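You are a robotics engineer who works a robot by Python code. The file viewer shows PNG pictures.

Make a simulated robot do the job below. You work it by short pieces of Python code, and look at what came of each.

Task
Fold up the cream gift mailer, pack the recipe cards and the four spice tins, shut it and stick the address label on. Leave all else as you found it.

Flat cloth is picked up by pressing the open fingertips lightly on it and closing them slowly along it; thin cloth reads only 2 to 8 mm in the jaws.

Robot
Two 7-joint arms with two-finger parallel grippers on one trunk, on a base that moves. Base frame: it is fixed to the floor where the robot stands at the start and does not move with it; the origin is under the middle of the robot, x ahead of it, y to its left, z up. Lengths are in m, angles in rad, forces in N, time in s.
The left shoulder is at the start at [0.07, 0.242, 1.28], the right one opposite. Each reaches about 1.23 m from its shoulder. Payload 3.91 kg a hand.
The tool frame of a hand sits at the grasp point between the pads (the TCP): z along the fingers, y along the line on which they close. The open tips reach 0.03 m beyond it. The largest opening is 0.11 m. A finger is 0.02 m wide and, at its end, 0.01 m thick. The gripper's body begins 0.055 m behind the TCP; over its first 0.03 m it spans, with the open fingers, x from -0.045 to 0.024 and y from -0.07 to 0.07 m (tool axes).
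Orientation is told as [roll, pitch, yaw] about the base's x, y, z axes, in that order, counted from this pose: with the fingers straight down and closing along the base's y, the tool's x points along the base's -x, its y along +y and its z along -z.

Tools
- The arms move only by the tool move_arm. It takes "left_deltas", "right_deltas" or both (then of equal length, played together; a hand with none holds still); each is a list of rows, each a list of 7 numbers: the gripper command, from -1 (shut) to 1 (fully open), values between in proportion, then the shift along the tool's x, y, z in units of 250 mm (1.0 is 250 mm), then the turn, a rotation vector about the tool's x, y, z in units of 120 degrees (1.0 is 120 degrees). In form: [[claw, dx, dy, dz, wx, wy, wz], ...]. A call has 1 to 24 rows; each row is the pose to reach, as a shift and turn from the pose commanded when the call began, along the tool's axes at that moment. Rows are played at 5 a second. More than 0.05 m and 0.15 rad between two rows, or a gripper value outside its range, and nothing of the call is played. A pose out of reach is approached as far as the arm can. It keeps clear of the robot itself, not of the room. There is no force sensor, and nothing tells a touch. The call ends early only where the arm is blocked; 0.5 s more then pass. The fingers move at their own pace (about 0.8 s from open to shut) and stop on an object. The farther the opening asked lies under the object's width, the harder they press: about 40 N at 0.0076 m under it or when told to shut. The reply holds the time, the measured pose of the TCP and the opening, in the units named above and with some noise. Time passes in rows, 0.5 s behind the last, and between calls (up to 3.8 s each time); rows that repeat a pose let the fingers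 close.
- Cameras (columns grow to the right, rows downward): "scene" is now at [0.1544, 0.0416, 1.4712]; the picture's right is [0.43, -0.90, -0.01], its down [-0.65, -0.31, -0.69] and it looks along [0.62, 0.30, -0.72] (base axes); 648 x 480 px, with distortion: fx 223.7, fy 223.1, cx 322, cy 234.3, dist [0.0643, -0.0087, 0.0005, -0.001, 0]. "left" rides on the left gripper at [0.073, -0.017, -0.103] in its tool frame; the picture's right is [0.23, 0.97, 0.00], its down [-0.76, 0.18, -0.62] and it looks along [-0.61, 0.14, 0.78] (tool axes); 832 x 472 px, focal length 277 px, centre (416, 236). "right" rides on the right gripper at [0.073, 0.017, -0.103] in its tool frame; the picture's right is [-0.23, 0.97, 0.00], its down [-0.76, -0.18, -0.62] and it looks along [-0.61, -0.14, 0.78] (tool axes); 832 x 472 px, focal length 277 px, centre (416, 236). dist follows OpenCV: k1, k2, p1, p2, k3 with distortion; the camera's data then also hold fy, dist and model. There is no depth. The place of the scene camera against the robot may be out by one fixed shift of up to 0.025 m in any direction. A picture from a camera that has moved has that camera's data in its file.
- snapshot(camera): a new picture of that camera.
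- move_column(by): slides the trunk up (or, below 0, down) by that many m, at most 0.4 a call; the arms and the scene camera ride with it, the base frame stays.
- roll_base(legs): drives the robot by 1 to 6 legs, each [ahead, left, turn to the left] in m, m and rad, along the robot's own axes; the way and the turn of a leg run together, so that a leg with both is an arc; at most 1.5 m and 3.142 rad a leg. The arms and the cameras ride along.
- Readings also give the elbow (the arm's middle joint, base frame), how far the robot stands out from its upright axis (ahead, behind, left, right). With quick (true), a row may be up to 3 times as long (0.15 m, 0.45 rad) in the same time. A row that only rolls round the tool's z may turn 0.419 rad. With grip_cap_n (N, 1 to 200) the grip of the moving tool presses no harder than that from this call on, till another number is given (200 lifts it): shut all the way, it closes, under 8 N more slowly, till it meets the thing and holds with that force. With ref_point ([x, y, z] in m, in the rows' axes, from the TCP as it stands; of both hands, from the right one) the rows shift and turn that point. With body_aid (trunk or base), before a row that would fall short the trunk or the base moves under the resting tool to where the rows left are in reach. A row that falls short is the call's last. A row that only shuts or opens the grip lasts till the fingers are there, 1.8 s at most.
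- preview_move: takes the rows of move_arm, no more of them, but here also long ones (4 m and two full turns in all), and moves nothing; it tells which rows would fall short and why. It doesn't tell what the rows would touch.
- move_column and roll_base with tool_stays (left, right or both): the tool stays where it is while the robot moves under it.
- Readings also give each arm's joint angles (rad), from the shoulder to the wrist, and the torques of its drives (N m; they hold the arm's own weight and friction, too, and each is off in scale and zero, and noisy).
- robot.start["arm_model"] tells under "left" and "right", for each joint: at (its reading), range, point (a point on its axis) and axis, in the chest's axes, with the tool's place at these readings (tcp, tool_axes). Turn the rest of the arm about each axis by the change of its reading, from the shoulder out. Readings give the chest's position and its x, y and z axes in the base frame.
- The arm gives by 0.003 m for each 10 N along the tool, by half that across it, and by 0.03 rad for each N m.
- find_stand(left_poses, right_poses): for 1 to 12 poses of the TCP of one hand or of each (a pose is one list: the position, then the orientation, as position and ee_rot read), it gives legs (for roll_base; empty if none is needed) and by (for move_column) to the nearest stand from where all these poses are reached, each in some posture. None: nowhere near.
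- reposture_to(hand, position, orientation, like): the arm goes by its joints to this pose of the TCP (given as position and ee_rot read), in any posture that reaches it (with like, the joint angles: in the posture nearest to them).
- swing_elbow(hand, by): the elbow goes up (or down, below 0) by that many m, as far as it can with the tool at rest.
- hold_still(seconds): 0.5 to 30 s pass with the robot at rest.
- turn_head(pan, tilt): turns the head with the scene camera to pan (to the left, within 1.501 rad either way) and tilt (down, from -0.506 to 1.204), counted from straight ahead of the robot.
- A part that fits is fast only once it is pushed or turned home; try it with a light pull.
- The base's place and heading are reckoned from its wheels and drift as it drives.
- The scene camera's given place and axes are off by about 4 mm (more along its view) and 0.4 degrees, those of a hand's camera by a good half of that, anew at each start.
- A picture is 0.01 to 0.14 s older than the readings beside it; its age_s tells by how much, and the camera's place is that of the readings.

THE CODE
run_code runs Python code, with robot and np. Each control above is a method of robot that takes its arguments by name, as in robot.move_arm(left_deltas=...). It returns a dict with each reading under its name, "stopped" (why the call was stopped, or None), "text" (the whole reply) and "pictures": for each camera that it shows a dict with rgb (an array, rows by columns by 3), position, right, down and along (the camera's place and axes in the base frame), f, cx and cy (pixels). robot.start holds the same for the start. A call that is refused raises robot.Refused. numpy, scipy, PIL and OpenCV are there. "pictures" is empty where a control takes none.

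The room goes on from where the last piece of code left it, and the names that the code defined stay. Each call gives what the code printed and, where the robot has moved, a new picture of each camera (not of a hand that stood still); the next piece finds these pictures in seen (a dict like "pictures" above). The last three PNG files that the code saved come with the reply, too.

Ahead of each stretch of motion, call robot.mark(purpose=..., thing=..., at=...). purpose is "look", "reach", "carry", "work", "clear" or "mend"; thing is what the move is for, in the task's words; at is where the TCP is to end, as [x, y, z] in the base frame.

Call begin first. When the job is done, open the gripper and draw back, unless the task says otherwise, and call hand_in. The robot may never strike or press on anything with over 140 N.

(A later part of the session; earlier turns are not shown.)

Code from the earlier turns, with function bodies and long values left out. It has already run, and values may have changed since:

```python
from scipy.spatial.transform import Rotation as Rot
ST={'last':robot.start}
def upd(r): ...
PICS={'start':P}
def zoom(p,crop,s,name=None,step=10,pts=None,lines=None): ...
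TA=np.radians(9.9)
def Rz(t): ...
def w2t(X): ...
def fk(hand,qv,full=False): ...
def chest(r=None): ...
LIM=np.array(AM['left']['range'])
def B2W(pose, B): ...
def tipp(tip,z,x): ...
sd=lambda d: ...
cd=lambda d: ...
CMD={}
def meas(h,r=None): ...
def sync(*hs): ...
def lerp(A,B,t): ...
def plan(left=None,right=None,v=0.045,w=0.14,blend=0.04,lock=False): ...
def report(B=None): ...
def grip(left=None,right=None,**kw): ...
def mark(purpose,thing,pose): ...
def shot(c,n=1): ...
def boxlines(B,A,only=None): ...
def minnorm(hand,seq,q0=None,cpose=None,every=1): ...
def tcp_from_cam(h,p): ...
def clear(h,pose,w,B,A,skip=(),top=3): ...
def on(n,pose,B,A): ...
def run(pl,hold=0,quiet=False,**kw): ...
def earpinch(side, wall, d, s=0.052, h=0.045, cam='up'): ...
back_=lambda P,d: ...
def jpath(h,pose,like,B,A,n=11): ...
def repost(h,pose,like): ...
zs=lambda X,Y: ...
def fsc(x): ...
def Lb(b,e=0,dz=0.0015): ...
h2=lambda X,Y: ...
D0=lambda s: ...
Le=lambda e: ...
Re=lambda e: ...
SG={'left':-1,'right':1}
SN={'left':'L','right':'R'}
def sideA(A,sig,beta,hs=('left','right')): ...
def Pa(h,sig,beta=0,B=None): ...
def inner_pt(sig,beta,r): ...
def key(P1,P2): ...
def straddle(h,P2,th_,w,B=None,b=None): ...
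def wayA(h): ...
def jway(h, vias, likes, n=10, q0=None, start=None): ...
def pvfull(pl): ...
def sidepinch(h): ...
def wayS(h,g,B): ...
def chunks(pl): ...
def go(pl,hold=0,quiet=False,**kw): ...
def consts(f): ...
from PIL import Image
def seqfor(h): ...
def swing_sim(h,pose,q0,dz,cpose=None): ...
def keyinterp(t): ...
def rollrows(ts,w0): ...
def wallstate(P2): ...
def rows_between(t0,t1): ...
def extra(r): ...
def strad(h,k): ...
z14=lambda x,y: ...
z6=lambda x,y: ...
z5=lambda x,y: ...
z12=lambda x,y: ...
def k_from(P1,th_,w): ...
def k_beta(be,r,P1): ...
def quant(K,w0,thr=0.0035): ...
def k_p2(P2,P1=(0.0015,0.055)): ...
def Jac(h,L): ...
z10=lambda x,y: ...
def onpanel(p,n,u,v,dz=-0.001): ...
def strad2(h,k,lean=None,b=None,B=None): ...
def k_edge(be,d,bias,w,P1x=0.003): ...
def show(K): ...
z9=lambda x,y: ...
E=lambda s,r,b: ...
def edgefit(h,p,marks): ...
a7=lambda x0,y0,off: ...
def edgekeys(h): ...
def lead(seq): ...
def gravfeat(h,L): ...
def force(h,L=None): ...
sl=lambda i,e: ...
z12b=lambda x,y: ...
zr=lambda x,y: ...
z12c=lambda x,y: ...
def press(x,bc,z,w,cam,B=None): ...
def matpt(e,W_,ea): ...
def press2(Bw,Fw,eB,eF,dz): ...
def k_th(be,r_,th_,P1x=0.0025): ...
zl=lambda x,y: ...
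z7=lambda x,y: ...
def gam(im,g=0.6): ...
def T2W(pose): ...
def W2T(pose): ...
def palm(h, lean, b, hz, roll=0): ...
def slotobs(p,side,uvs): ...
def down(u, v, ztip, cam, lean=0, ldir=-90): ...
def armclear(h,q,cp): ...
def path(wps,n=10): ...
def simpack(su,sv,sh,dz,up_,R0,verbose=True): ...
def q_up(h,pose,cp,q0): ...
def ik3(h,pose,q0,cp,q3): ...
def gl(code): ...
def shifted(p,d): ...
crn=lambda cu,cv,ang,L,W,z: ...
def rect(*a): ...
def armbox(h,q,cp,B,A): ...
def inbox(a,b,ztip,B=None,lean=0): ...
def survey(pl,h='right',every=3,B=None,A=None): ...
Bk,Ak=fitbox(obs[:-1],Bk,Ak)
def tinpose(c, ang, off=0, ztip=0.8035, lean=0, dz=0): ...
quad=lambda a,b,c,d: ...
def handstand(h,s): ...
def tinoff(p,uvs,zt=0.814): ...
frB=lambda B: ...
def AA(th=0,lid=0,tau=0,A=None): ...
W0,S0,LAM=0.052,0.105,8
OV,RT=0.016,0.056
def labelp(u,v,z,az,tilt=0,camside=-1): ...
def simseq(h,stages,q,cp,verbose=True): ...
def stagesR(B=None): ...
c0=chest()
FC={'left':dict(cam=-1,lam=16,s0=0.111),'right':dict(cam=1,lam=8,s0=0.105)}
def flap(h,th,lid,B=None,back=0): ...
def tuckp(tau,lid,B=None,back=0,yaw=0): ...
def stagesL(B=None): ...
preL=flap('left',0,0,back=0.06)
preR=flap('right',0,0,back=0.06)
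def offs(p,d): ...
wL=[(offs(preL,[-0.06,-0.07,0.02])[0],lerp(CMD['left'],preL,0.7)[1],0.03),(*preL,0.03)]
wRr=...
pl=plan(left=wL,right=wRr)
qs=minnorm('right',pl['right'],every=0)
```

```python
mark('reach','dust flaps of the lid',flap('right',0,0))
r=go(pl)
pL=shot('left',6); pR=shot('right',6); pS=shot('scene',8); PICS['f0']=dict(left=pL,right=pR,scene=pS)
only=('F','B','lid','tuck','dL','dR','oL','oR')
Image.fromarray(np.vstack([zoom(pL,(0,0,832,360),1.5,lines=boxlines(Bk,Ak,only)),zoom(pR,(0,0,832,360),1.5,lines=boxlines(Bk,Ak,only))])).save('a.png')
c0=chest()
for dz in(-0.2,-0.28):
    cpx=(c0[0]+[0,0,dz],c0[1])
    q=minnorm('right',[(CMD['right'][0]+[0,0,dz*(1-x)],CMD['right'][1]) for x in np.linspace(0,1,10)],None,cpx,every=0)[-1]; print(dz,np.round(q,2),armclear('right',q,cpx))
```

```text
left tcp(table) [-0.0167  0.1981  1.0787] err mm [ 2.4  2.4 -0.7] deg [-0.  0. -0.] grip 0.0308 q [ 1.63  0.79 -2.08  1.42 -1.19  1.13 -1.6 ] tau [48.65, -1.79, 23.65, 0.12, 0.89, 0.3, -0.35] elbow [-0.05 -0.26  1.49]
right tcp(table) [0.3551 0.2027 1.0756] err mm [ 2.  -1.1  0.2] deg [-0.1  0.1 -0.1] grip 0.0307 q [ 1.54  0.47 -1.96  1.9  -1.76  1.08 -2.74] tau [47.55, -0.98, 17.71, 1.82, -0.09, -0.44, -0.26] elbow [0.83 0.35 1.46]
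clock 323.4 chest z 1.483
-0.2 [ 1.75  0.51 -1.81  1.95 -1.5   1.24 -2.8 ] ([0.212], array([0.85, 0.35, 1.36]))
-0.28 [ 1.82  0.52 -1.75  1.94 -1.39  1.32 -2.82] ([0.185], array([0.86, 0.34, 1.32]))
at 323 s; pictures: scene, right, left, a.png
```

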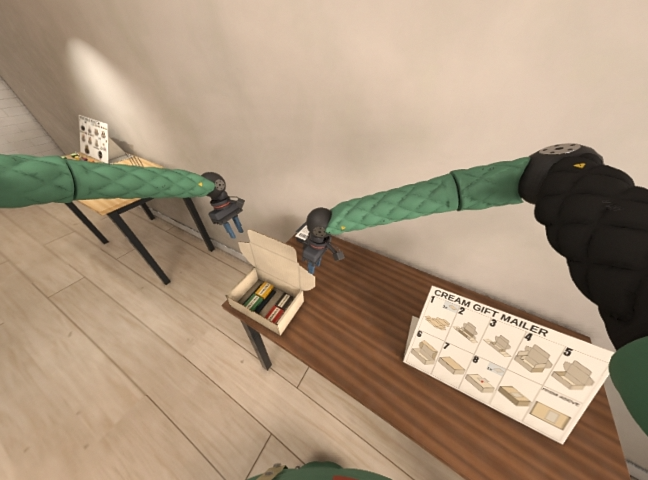

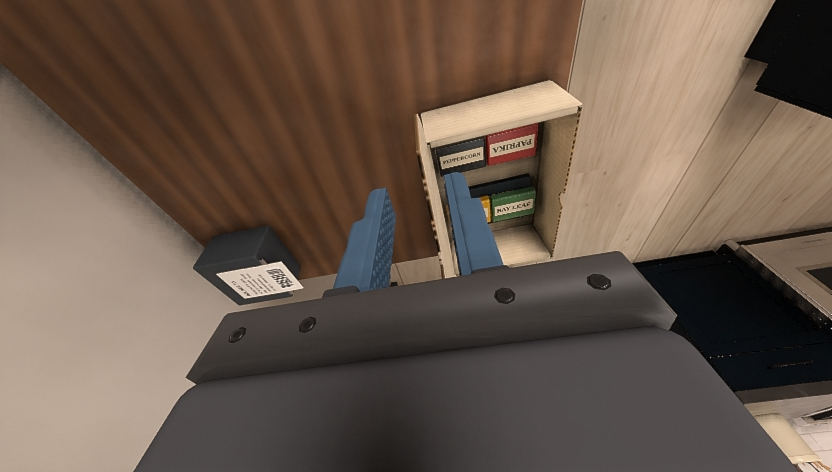

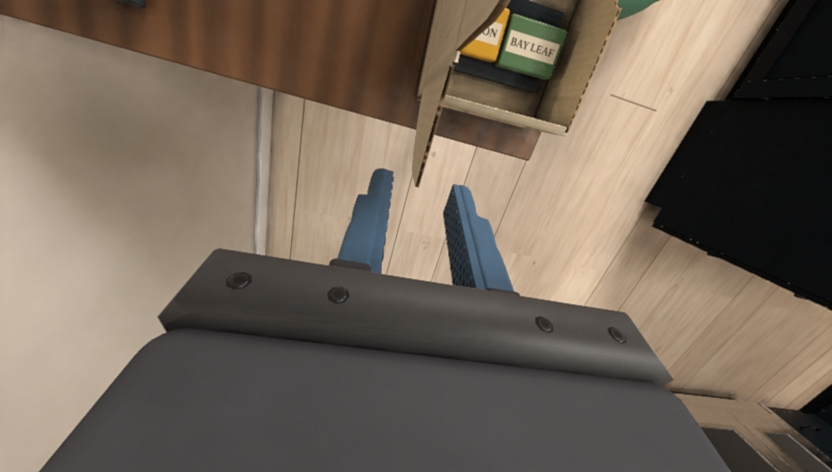

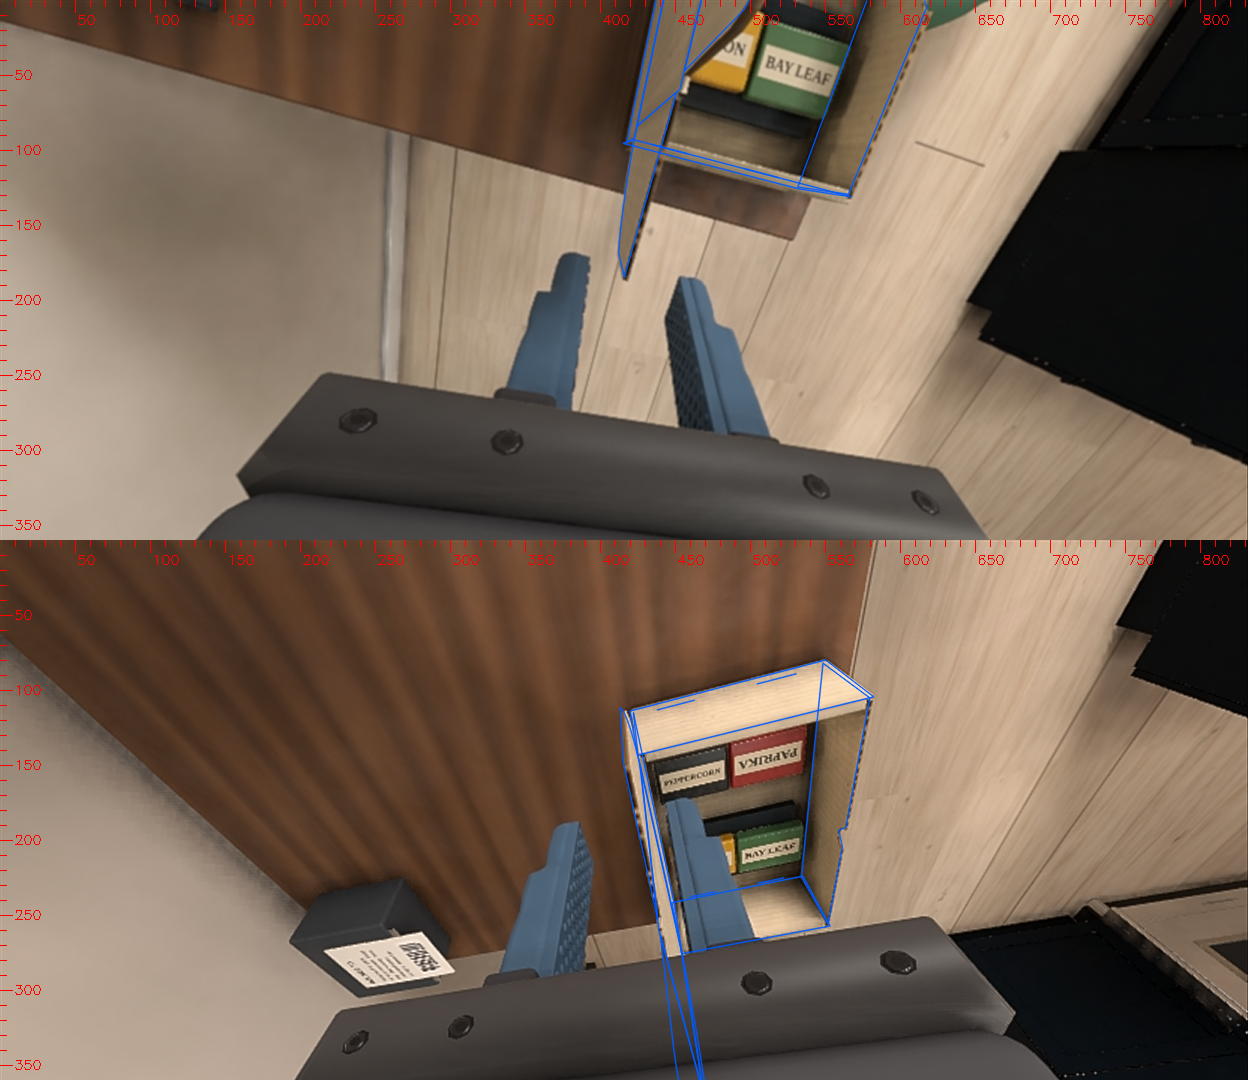

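```python
r=upd(robot.move_column(by=-0.28,tool_stays='both')); print(r['stopped']); extra(r); old={h:CMD[h] for h in CMD}; sync(); report()
pL=shot('left',6); pR=shot('right',6); pS=shot('scene',8); PICS['f1']=dict(left=pL,right=pR,scene=pS)
Image.fromarray(np.hstack([zoom(pL,(380,0,640,210),3.5,lines=boxlines(Bk,Ak,only)),zoom(pR,(380,60,620,270),3.5,lines=boxlines(Bk,Ak,only))])).save('a.png')
Image.fromarray(zoom(pS,(160,130,380,330),5,lines=boxlines(Bk,Ak,only))).save('b.png')
for h,p in(('left',pL),('right',pR)): print(h,np.round((tcp_from_cam(h,p)[0]-old[h][0])@Rz(TA)*1000,1),np.round((CMD[h][0]-old[h][0])@Rz(TA)*1000,1))
```

```text
None
left tcp(table) [-0.0164  0.1979  1.0787] err mm [0. 0. 0.] deg [0. 0. 0.] grip 0.0308 q [ 1.94  0.85 -2.    1.49 -1.08  1.46 -1.52] tau [46.55, -10.48, 25.99, -1.47, 0.83, 0.09, -0.42] elbow [-0.04 -0.31  1.32]
right tcp(table) [0.3571 0.2037 1.077 ] err mm [0. 0. 0.] deg [0. 0. 0.] grip 0.0307 q [ 1.83  0.53 -1.74  1.97 -1.4   1.32 -2.8 ] tau [45.21, -2.56, 17.41, -3.46, 0.13, -0.09, -0.37] elbow [0.87 0.34 1.33]
clock 328.1 chest z 1.2036
left [2.2 4.1 0.3] [ 2.8  2.2 -0.7]
right [7.  0.1 2.4] [ 4.  -0.1  1.6]
at 328 s; pictures: scene, a.png, b.png
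```

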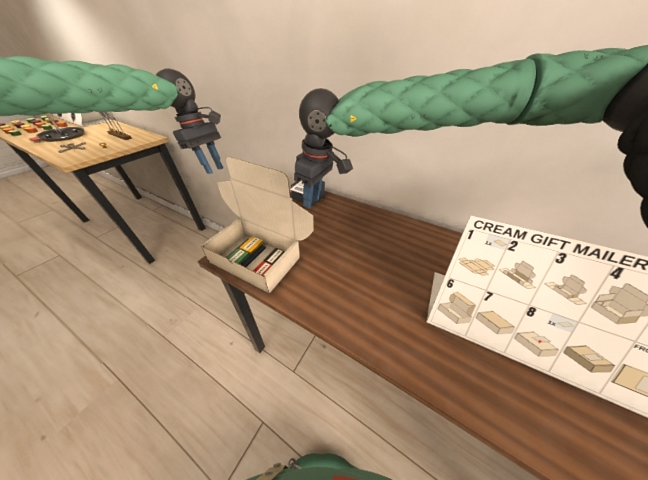

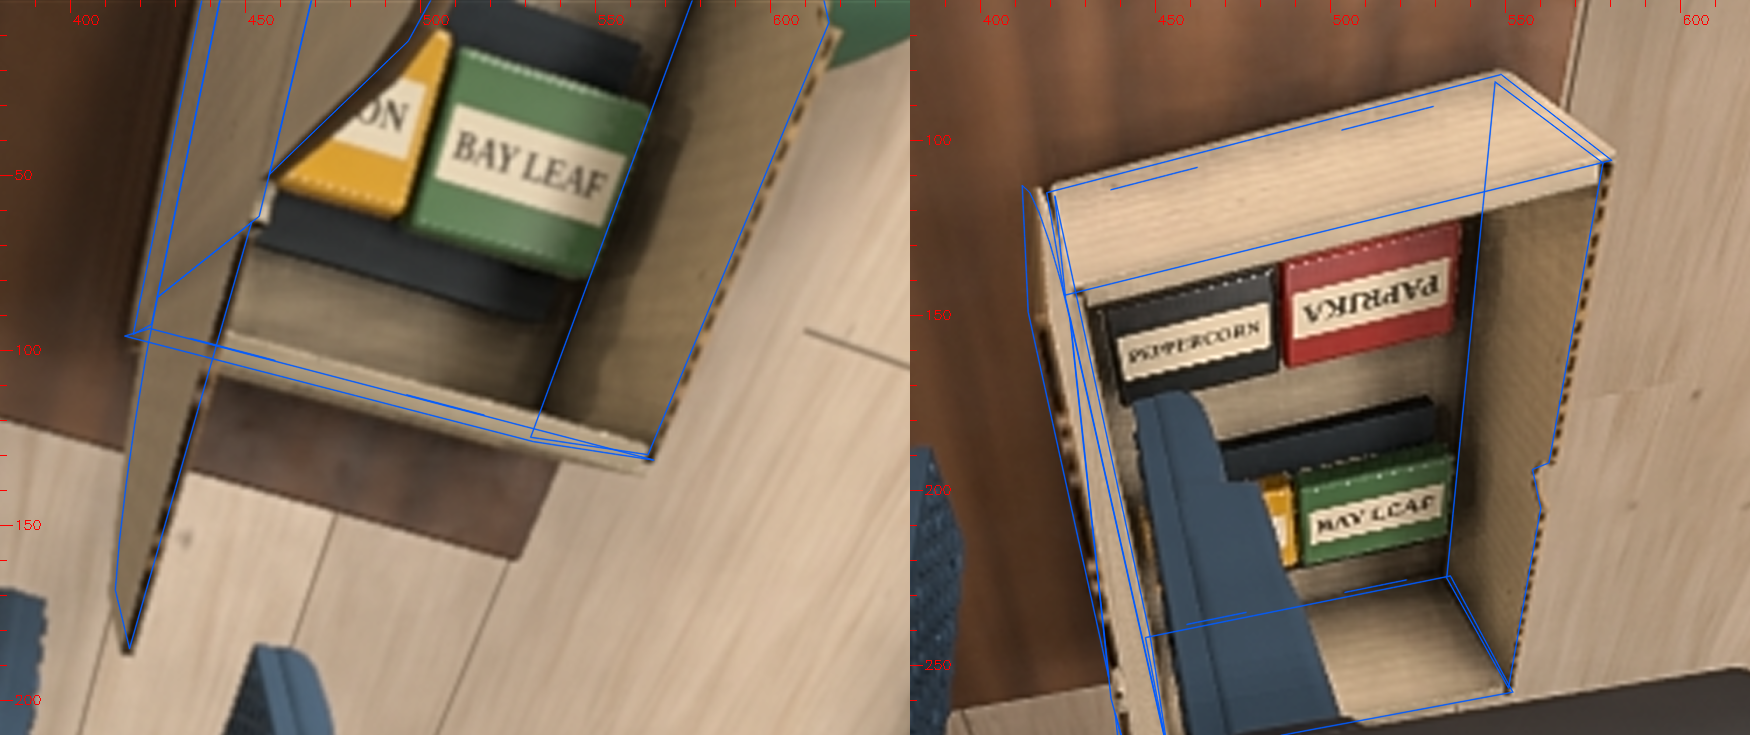

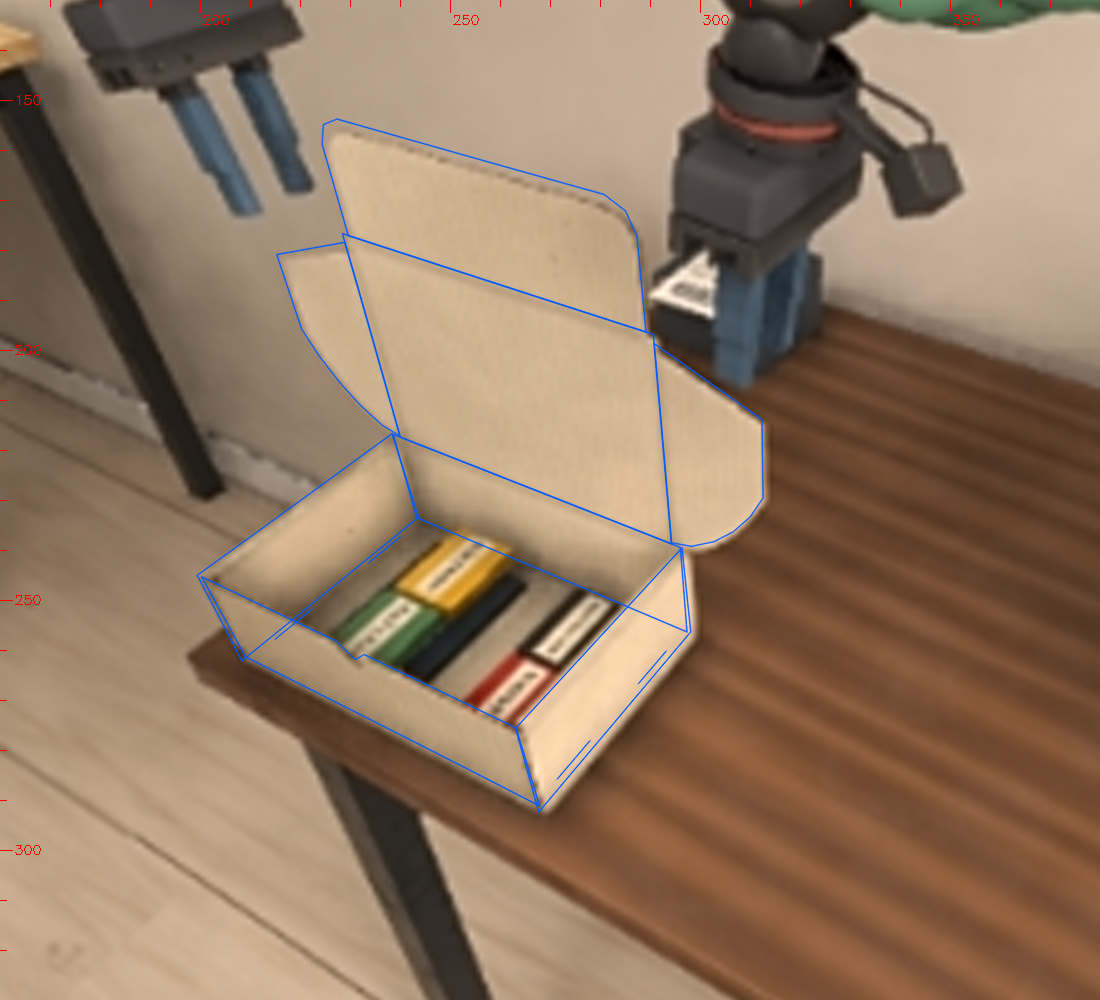

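```python
OF={'left':np.array([-0.002,-0.003,0]),'right':np.array([-0.004,0.0005,-0.0015])}
pl=plan(**{h:[(*offs(flap(h,0,0,back=0.03),OF[h]),0.026),(*offs(flap(h,0,0),OF[h]),0.022)] for h in OF},v=0.03)
mark('reach','dust flaps of the lid',flap('right',0,0))
r=go(pl)
pL=shot('left',4); pR=shot('right',4)
for h,p in(('left',pL),('right',pR)): print(h,np.round((tcp_from_cam(h,p)[0]-flap(h,0,0)[0])@Rz(TA)*1000,1),np.round((meas(h)[0]-flap(h,0,0)[0])@Rz(TA)*1000,1))
Image.fromarray(np.hstack([zoom(pL,(320,0,560,300),3,lines=boxlines(Bk,Ak,only)),zoom(pR,(300,0,540,300),3,lines=boxlines(Bk,Ak,only))])).save('a.png')
```

```text
left tcp(table) [-0.0062  0.1921  1.019 ] err mm [ 0.4  1.  -2.2] deg [-0.  -0.1 -0.1] grip 0.0229 q [ 1.88  0.86 -2.02  1.53 -1.12  1.38 -1.51] tau [46.98, -8.2, 26.0, -0.33, 0.96, 0.31, -0.38] elbow [-0.05 -0.31  1.3 ]
right tcp(table) [0.3423 0.203  1.0143] err mm [ 0.4  0.8 -0.1] deg [-0.1 -0.1 -0.1] grip 0.023 q [ 1.77  0.5  -1.8   1.95 -1.48  1.26 -2.78] tau [46.68, -0.86, 19.76, -1.43, 0.09, -0.23, -0.3] elbow [0.85 0.35 1.3 ]
clock 329.3 chest z 1.2055
left [-2.  -2.7 -1.7] [-1.6 -2.  -2.2]
right [-0.1  1.4 -1.6] [-3.6  1.3 -1.6]
at 329 s; pictures: scene, right, left, a.png
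```

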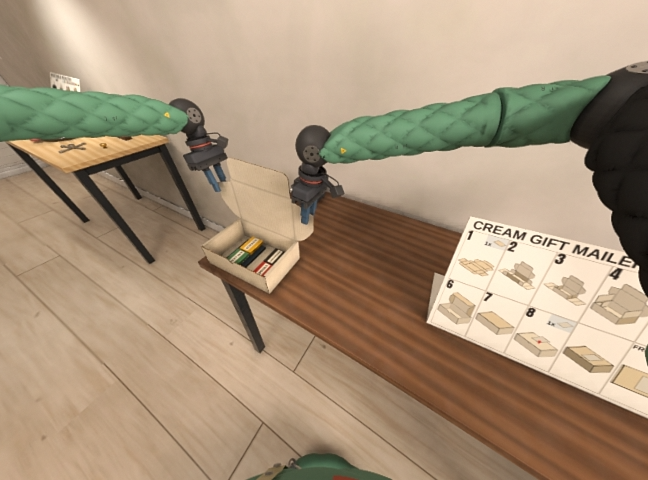

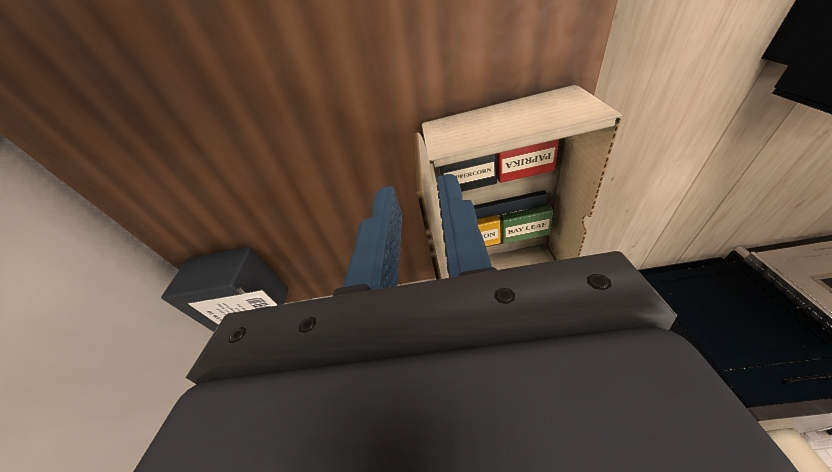

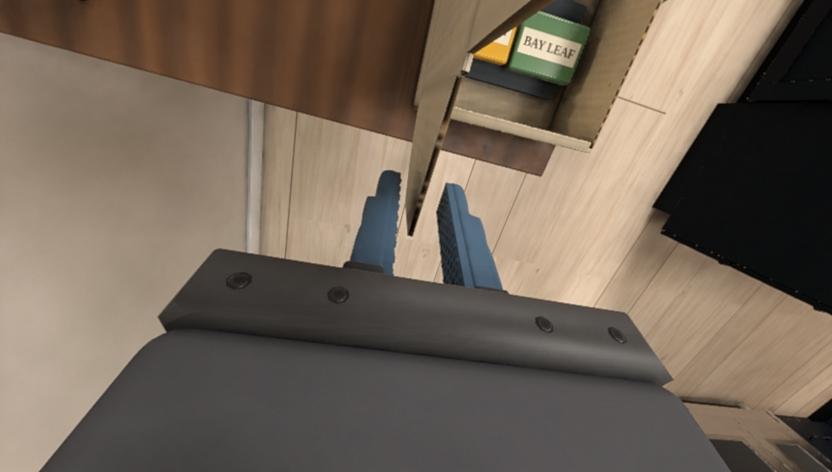

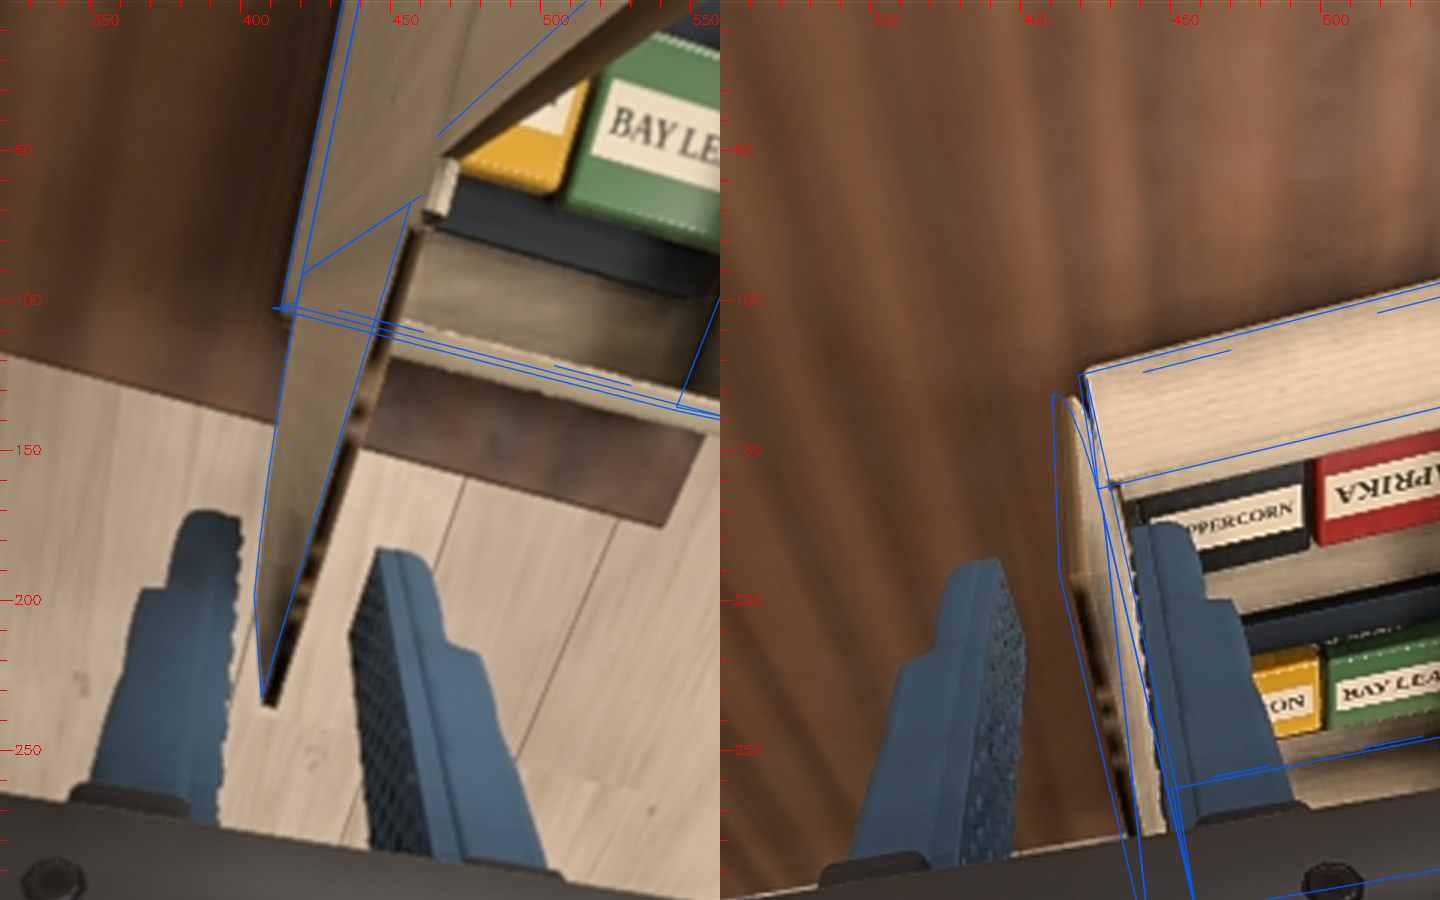

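```python
OF={'left':np.array([-0.002,-0.002,0]),'right':np.array([0.0005,-0.0025,0])}
FL=lambda h,th,lid,back=0:offs(flap(h,th,lid,back=back),OF[h])
r=go({h:[(*FL(h,0,0),0.0)] for h in OF},quiet=True); print(r['left_grip_width'],r['right_grip_width'],force('left'),force('right'))
if max(r['left_grip_width'],r['right_grip_width'])>0.004: r=grip(0.0,0.0,quiet=True); print(r['left_grip_width'],r['right_grip_width'])
mark('work','dust flaps of the lid',FL('right',100,0))
ths=[4,11,19,27,35,43,51,59,67,75,83,91,97,100]
pl={h:[(*FL(h,t,0),0.0) for t in ths] for h in OF}
r=go(pl); print(force('left'),force('right'))
pS=shot('scene',8); pL=shot('left',4); pR=shot('right',4)
Image.fromarray(zoom(pS,(160,100,380,310),5,lines=boxlines(Bk,AA(100,0),only))).save('b.png')
```

```text
0.0017 0.0021 [1.2 0.9 1. ] [-0.6  0.4 -2.8]
left tcp(table) [0.0642 0.134  1.0231] err mm [ 0.  -1.4  0. ] deg [ 0.  -0.1 -0.7] grip 0.0019 q [ 2.07  0.97 -2.18  1.96 -1.52  1.12  0.59] tau [40.01, -11.92, 23.92, -4.66, -0.26, 0.6, -0.02] elbow [-0.05 -0.38  1.34]
right tcp(table) [0.2798 0.1418 1.0167] err mm [-2.5 -1.2 -0.9] deg [-0.1  0.2  0.6] grip 0.0019 q [ 1.85  0.27 -1.86  1.88 -1.45  1.35 -0.92] tau [48.22, 3.32, 16.75, -2.66, 0.3, 1.03, 0.12] elbow [0.73 0.31 1.34]
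clock 333.3 chest z 1.2039
[ 4.9 -1.  -1.7] [-5.3 -0.3 -1.6]
at 333 s; pictures: scene, right, left, b.png
```

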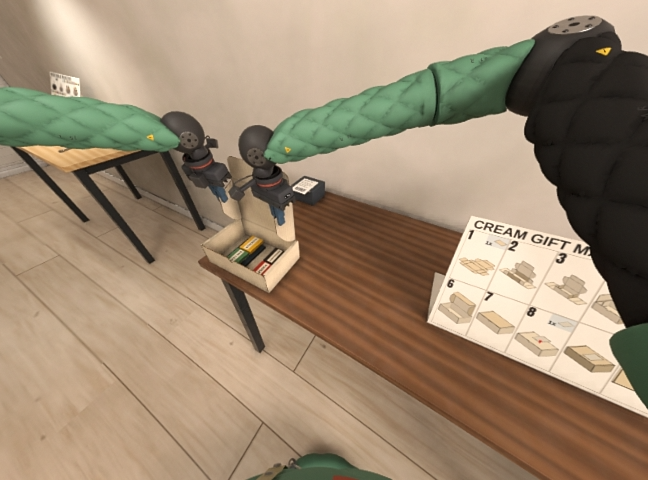

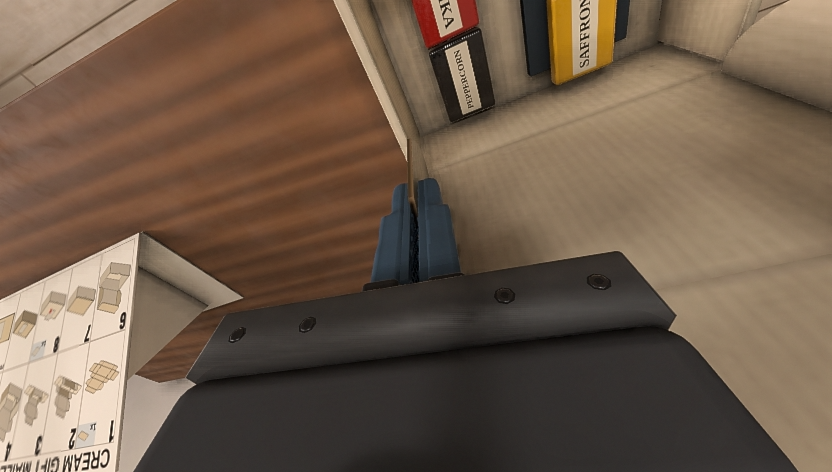

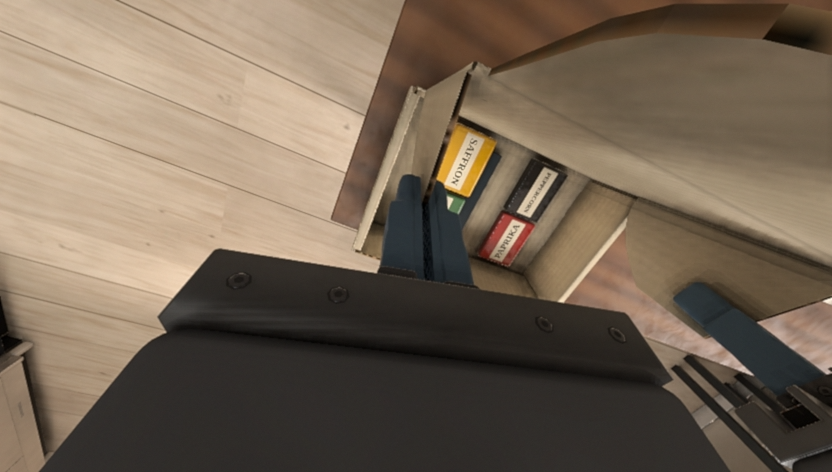

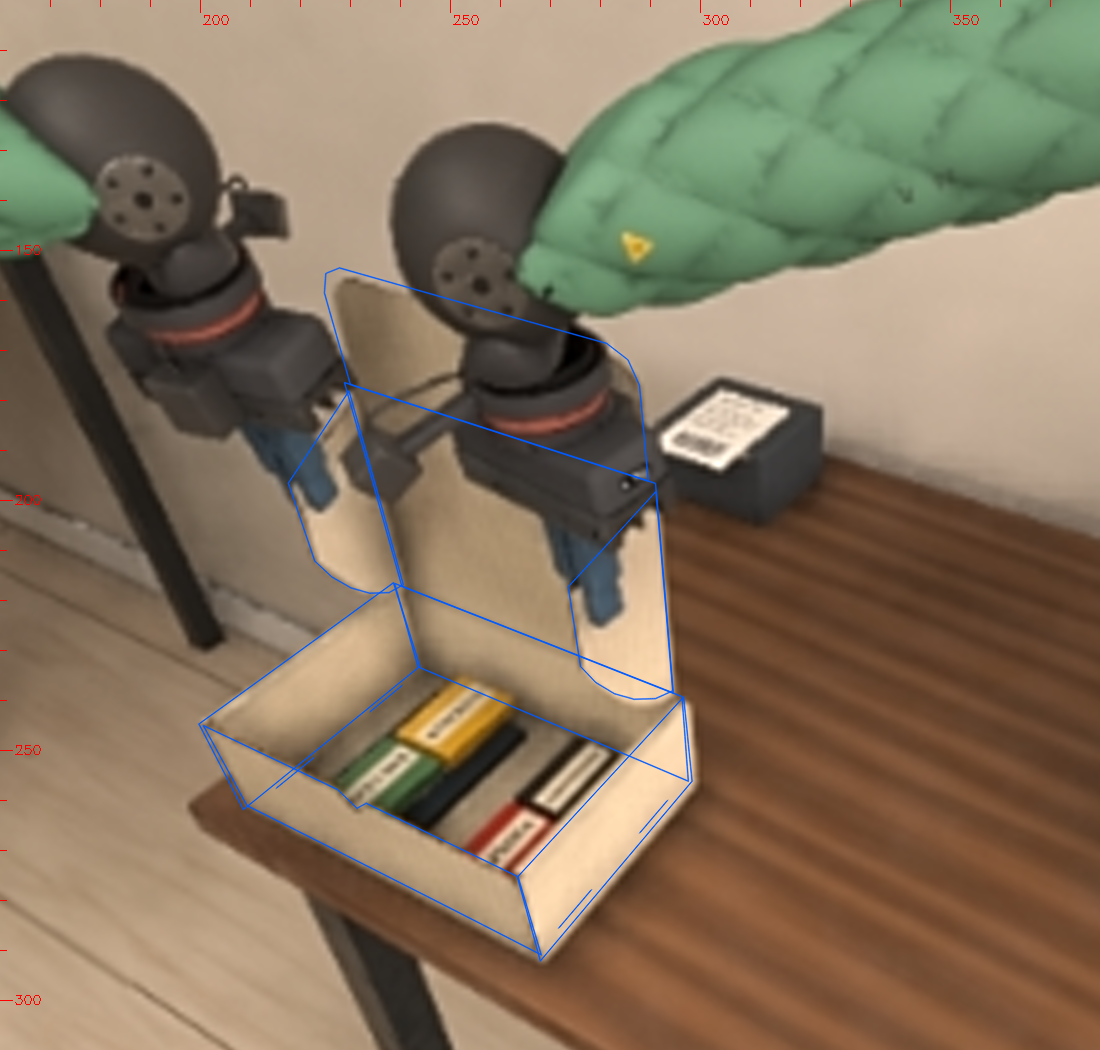

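```python
OF['left']=OF['left']+[0.0006,0,0]; OF['right']=OF['right']+[-0.0008,0,0]
LID=46
lids=[3,9,16,23,30,37,43,LID]
pl={h:[(*FL(h,100,l),0.0) for l in lids] for h in OF}
for h in OF: minnorm(h,pl[h],every=2)
print(pvfull(pl))
```

```text
0 [ 2.05  0.98 -2.18  1.96 -1.55  1.07  0.61] 0.000 [-0.06 -0.39  1.33]
2 [ 2.03  1.11 -2.19  2.09 -1.79  0.88  0.72] 0.000 [-0.07 -0.45  1.3 ]
4 [ 1.95  1.25 -2.2   2.18 -2.13  0.68  0.89] 0.000 [-0.07 -0.51  1.26]
6 [ 1.78  1.34 -2.13  2.22 -2.59  0.5   1.18] 0.000 [-0.06 -0.56  1.21]
7 [ 1.72  1.36 -2.1   2.23 -2.73  0.47  1.28] 0.000 [-0.06 -0.56  1.2 ]
0 [ 1.86  0.25 -1.88  1.87 -1.49  1.35 -0.89] 0.000 [0.72 0.31 1.34]
2 [ 1.91  0.15 -1.96  1.94 -1.65  1.39 -0.7 ] 0.000 [0.67 0.28 1.37]
4 [ 1.95  0.02 -2.04  1.99 -1.8   1.48 -0.51] 0.000 [0.61 0.24 1.39]
6 [ 1.96 -0.11 -2.13  1.99 -1.9   1.59 -0.35] 0.000 [0.56 0.2  1.39]
7 [ 1.95 -0.14 -2.15  1.99 -1.92  1.62 -0.32] 0.000 [0.54 0.19 1.38]
every row is in reach
at 333 s; pictures: scene
```

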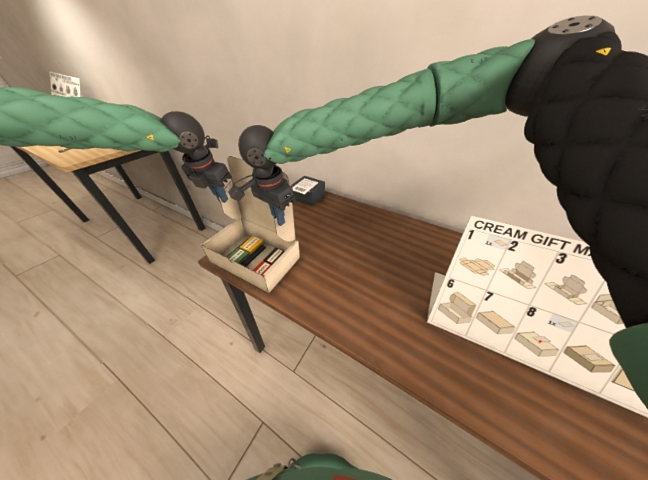

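```python
mark('work','lid of the mailer',FL('right',100,LID))
r=go(pl); print(force('left'),force('right'))
pS=shot('scene',8); pL=shot('left',4); pR=shot('right',4); PICS['f2']=dict(left=pL,right=pR,scene=pS)
Image.fromarray(zoom(pS,(130,120,350,320),5,lines=boxlines(Bk,AA(100,LID),only))).save('b.png')
Image.fromarray(np.vstack([zoom(pL,(0,0,832,360),1.5,lines=boxlines(Bk,AA(100,LID),only)),zoom(pR,(0,0,832,360),1.5,lines=boxlines(Bk,AA(100,LID),only))])).save('a.png')
```

```text
left tcp(table) [0.0666 0.0498 0.9402] err mm [-0.1  0.  -0.8] deg [ 0.3  0.3 -0.3] grip 0.0019 q [ 1.65  1.38 -2.02  2.25 -2.73  0.48  1.25] tau [24.74, -1.97, 23.51, 6.02, -0.91, 0.26, 0.24] elbow [-0.05 -0.57  1.2 ]
right tcp(table) [0.2822 0.0587 0.9388] err mm [-1.1 -1.6 -0.9] deg [-0.3 -0.2  0.4] grip 0.0019 q [ 1.96 -0.14 -2.15  2.01 -1.91  1.62 -0.31] tau [40.12, 6.13, 11.71, -1.57, 0.13, 0.67, -0.17] elbow [0.55 0.19 1.39]
clock 335.3 chest z 1.2054
[ 2.4 -3.2 -2.8] [-2.1  1.2  2.6]
at 335 s; pictures: scene, right, left, b.png, a.png
```

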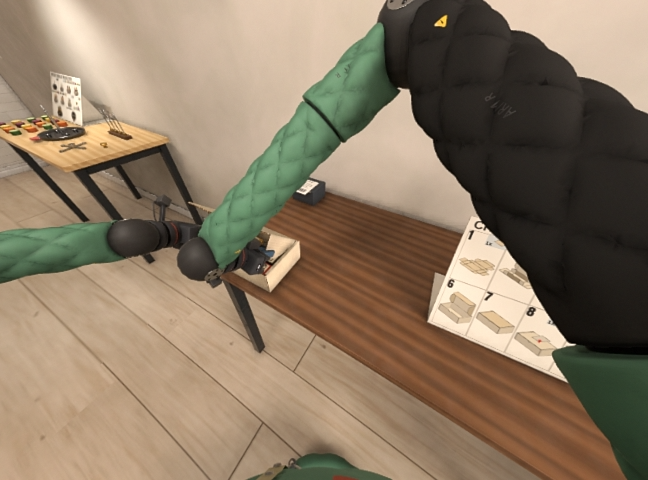

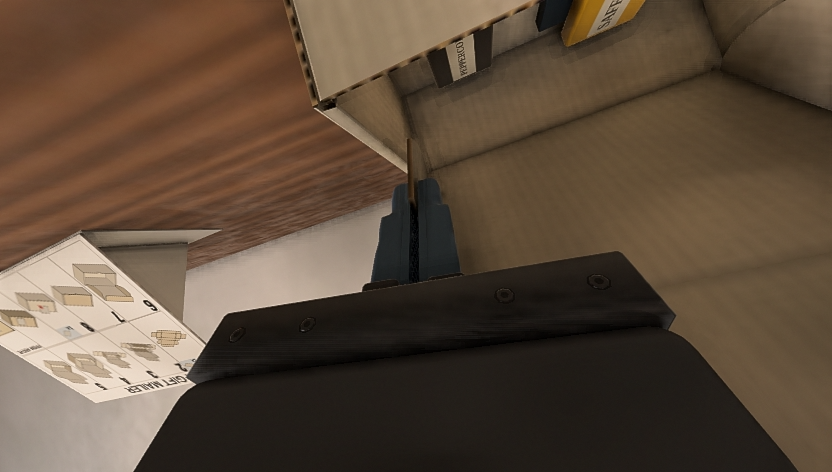

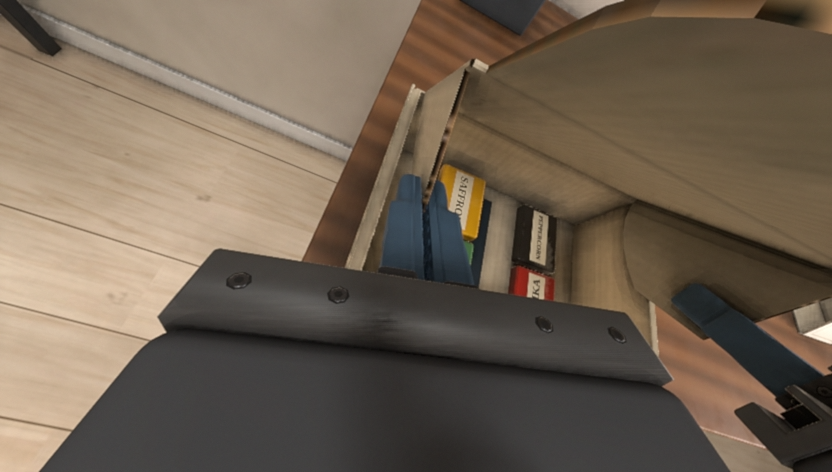

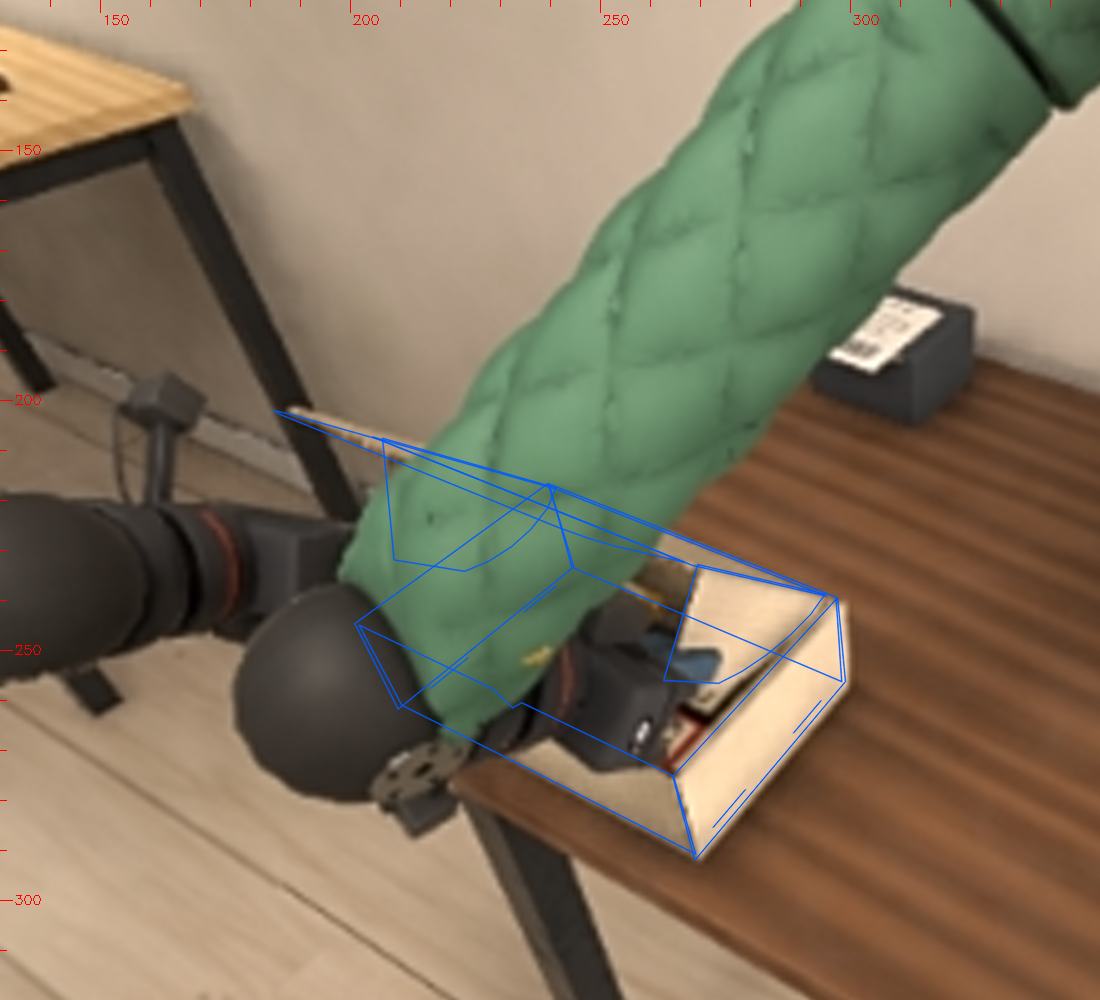

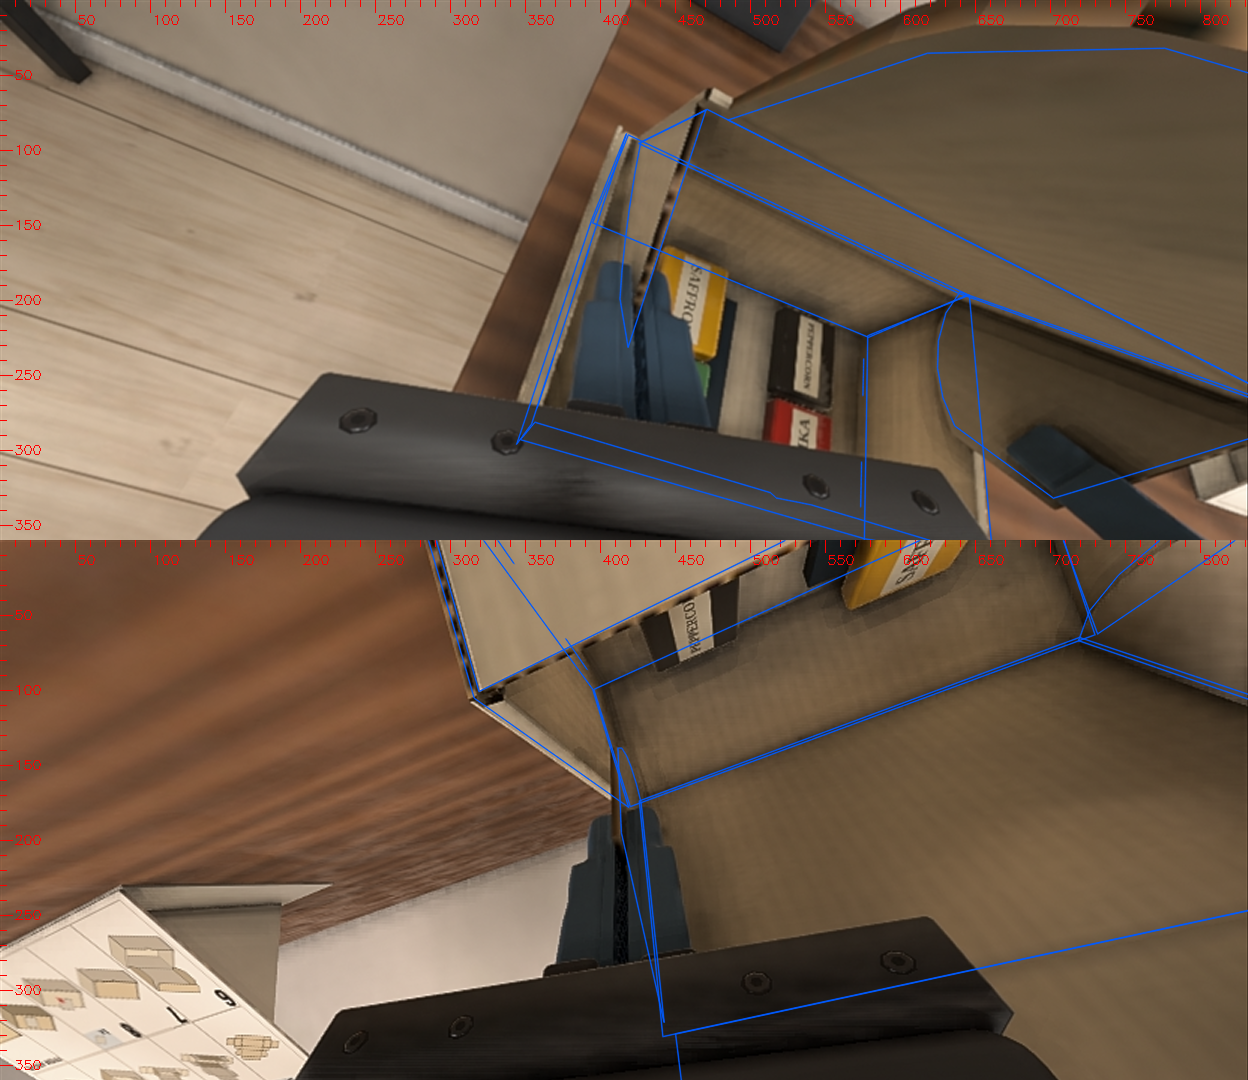

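```python
OT=np.array([-0.001,0.0,0.001])
TK=lambda tau,back=0,lid=None:offs(tuckp(tau,LID if lid is None else lid,back=back),OT)
A1=dict(AA(100,LID),dL=89)
a0=FL('left',100,LID,0.045); a2=TK(0,0.035)
def tipof(p): return p[0]+0.03*p[1][:,2]
def at_tip(tip,R): return (tip-0.03*R[:,2],R)
Rm=lerp(a0,a2,0.3)[1]; a1=at_tip(B2W(([-0.16,-0.095,0.175],np.eye(3)),Bk)[0],Rm)
Rn=lerp(a0,a2,0.8)[1]; a1b=at_tip(B2W(([-0.155,-0.078,0.225],np.eye(3)),Bk)[0],Rn)
pl=plan(left=[(*a0,0.026),(*a1,0.03),(*a1b,0.03),(*a2,0.03)],blend=0.02)
pl['left']=[(*FL('left',99,LID),0.026)]+pl['left']
print(len(pl['left']),pvfull(pl)); minnorm('left',pl['left'],every=3)
print([clear('left',s[:2],s[2],Bk,A1,top=1)[0] for s in pl['left']])
```

```text
19 every row is in reach
0 [ 1.65  1.36 -2.03  2.22 -2.7   0.47  1.23] 0.000 [-0.06 -0.57  1.2 ]
3 [ 1.86  1.47 -2.11  2.2  -1.87  0.49  0.62] 0.000 [-0.04 -0.62  1.21]
6 [ 1.9   1.44 -2.06  2.02 -1.12  0.76  0.19] 0.000 [-0.05 -0.61  1.22]
9 [ 1.87  1.34 -2.04  1.85 -0.74  1.04  0.13] 0.000 [-0.06 -0.56  1.23]
12 [ 1.82  1.24 -2.04  1.68 -0.44  1.31  0.18] 0.000 [-0.07 -0.51  1.24]
15 [ 1.75  1.14 -2.05  1.54 -0.17  1.55  0.3 ] 0.000 [-0.08 -0.45  1.23]
18 [ 1.69  1.08 -2.06  1.49  0.04  1.68  0.42] 0.000 [-0.08 -0.42  1.22]
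[(2, 'dL', 'tip-'), (3, 'dL', 'tip-'), (27, 'dL', 'tip+'), (32, 'dL', 'tip+'), (39, 'dL', 'tip+'), (42, 'tuck', 'fin+'), (43, 'tuck', 'fin+'), (44, 'tuck', 'fin+'), (42, 'tuck', 'tip+'), (39, 'tuck', 'tip+'), (36, 'tuck', 'tip+'), (32, 'tuck', 'tip+'), (30, 'tuck', 'tip+'), (31, 'tuck', 'tip+'), (32, 'tuck', 'tip+'), (31, 'tuck', 'tip+'), (27, 'tuck', 'tip+'), (25, 'tuck', 'tip+'), (23, 'tuck', 'tip-')]
at 335 s; pictures: scene
```

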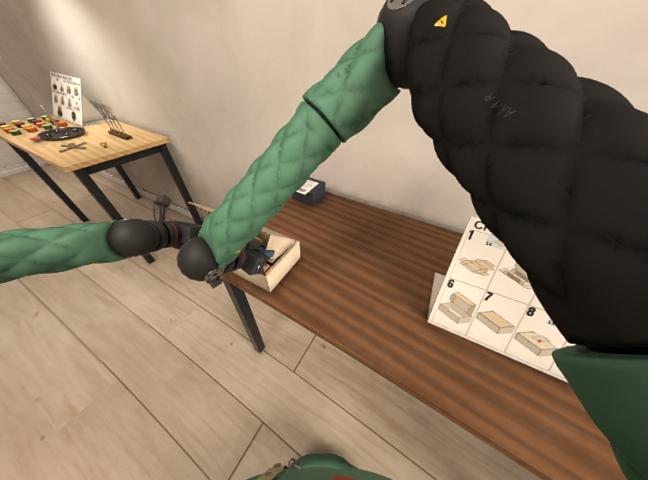

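```python
pl['left'][0]=(*CMD['left'],0.026)
mark('reach','tuck flap of the lid',TK(0))
r=go(pl); print(force('right'))
pS=shot('scene',8); pL=shot('left',6); pR=shot('right',4); PICS['f3']=dict(left=pL,right=pR,scene=pS)
Image.fromarray(zoom(pL,(100,0,832,360),2,lines=boxlines(Bk,A1,only))).save('a.png')
```

```text
left tcp(table) [0.0125 0.0401 1.0364] err mm [-0.5  0.1 -0.3] deg [ 0.2  0.2 -0.1] grip 0.03 q [ 1.72  1.11 -2.08  1.54  0.04  1.66  0.42] tau [38.88, -5.01, 25.11, 1.0, 1.8, 0.47, -0.32] elbow [-0.07 -0.43  1.23]
right tcp(table) [0.2837 0.0591 0.939 ] err mm [ 0.4 -1.2 -0.7] deg [ 0.1 -0.1  0.4] grip 0.002 q [ 1.97 -0.14 -2.14  2.01 -1.91  1.63 -0.3 ] tau [41.67, 7.13, 14.02, -3.24, -0.26, 0.33, -0.32] elbow [0.55 0.19 1.39]
clock 339.8 chest z 1.1997
[ 1.4  0.9 -0.7]
at 340 s; pictures: scene, left, a.png
```

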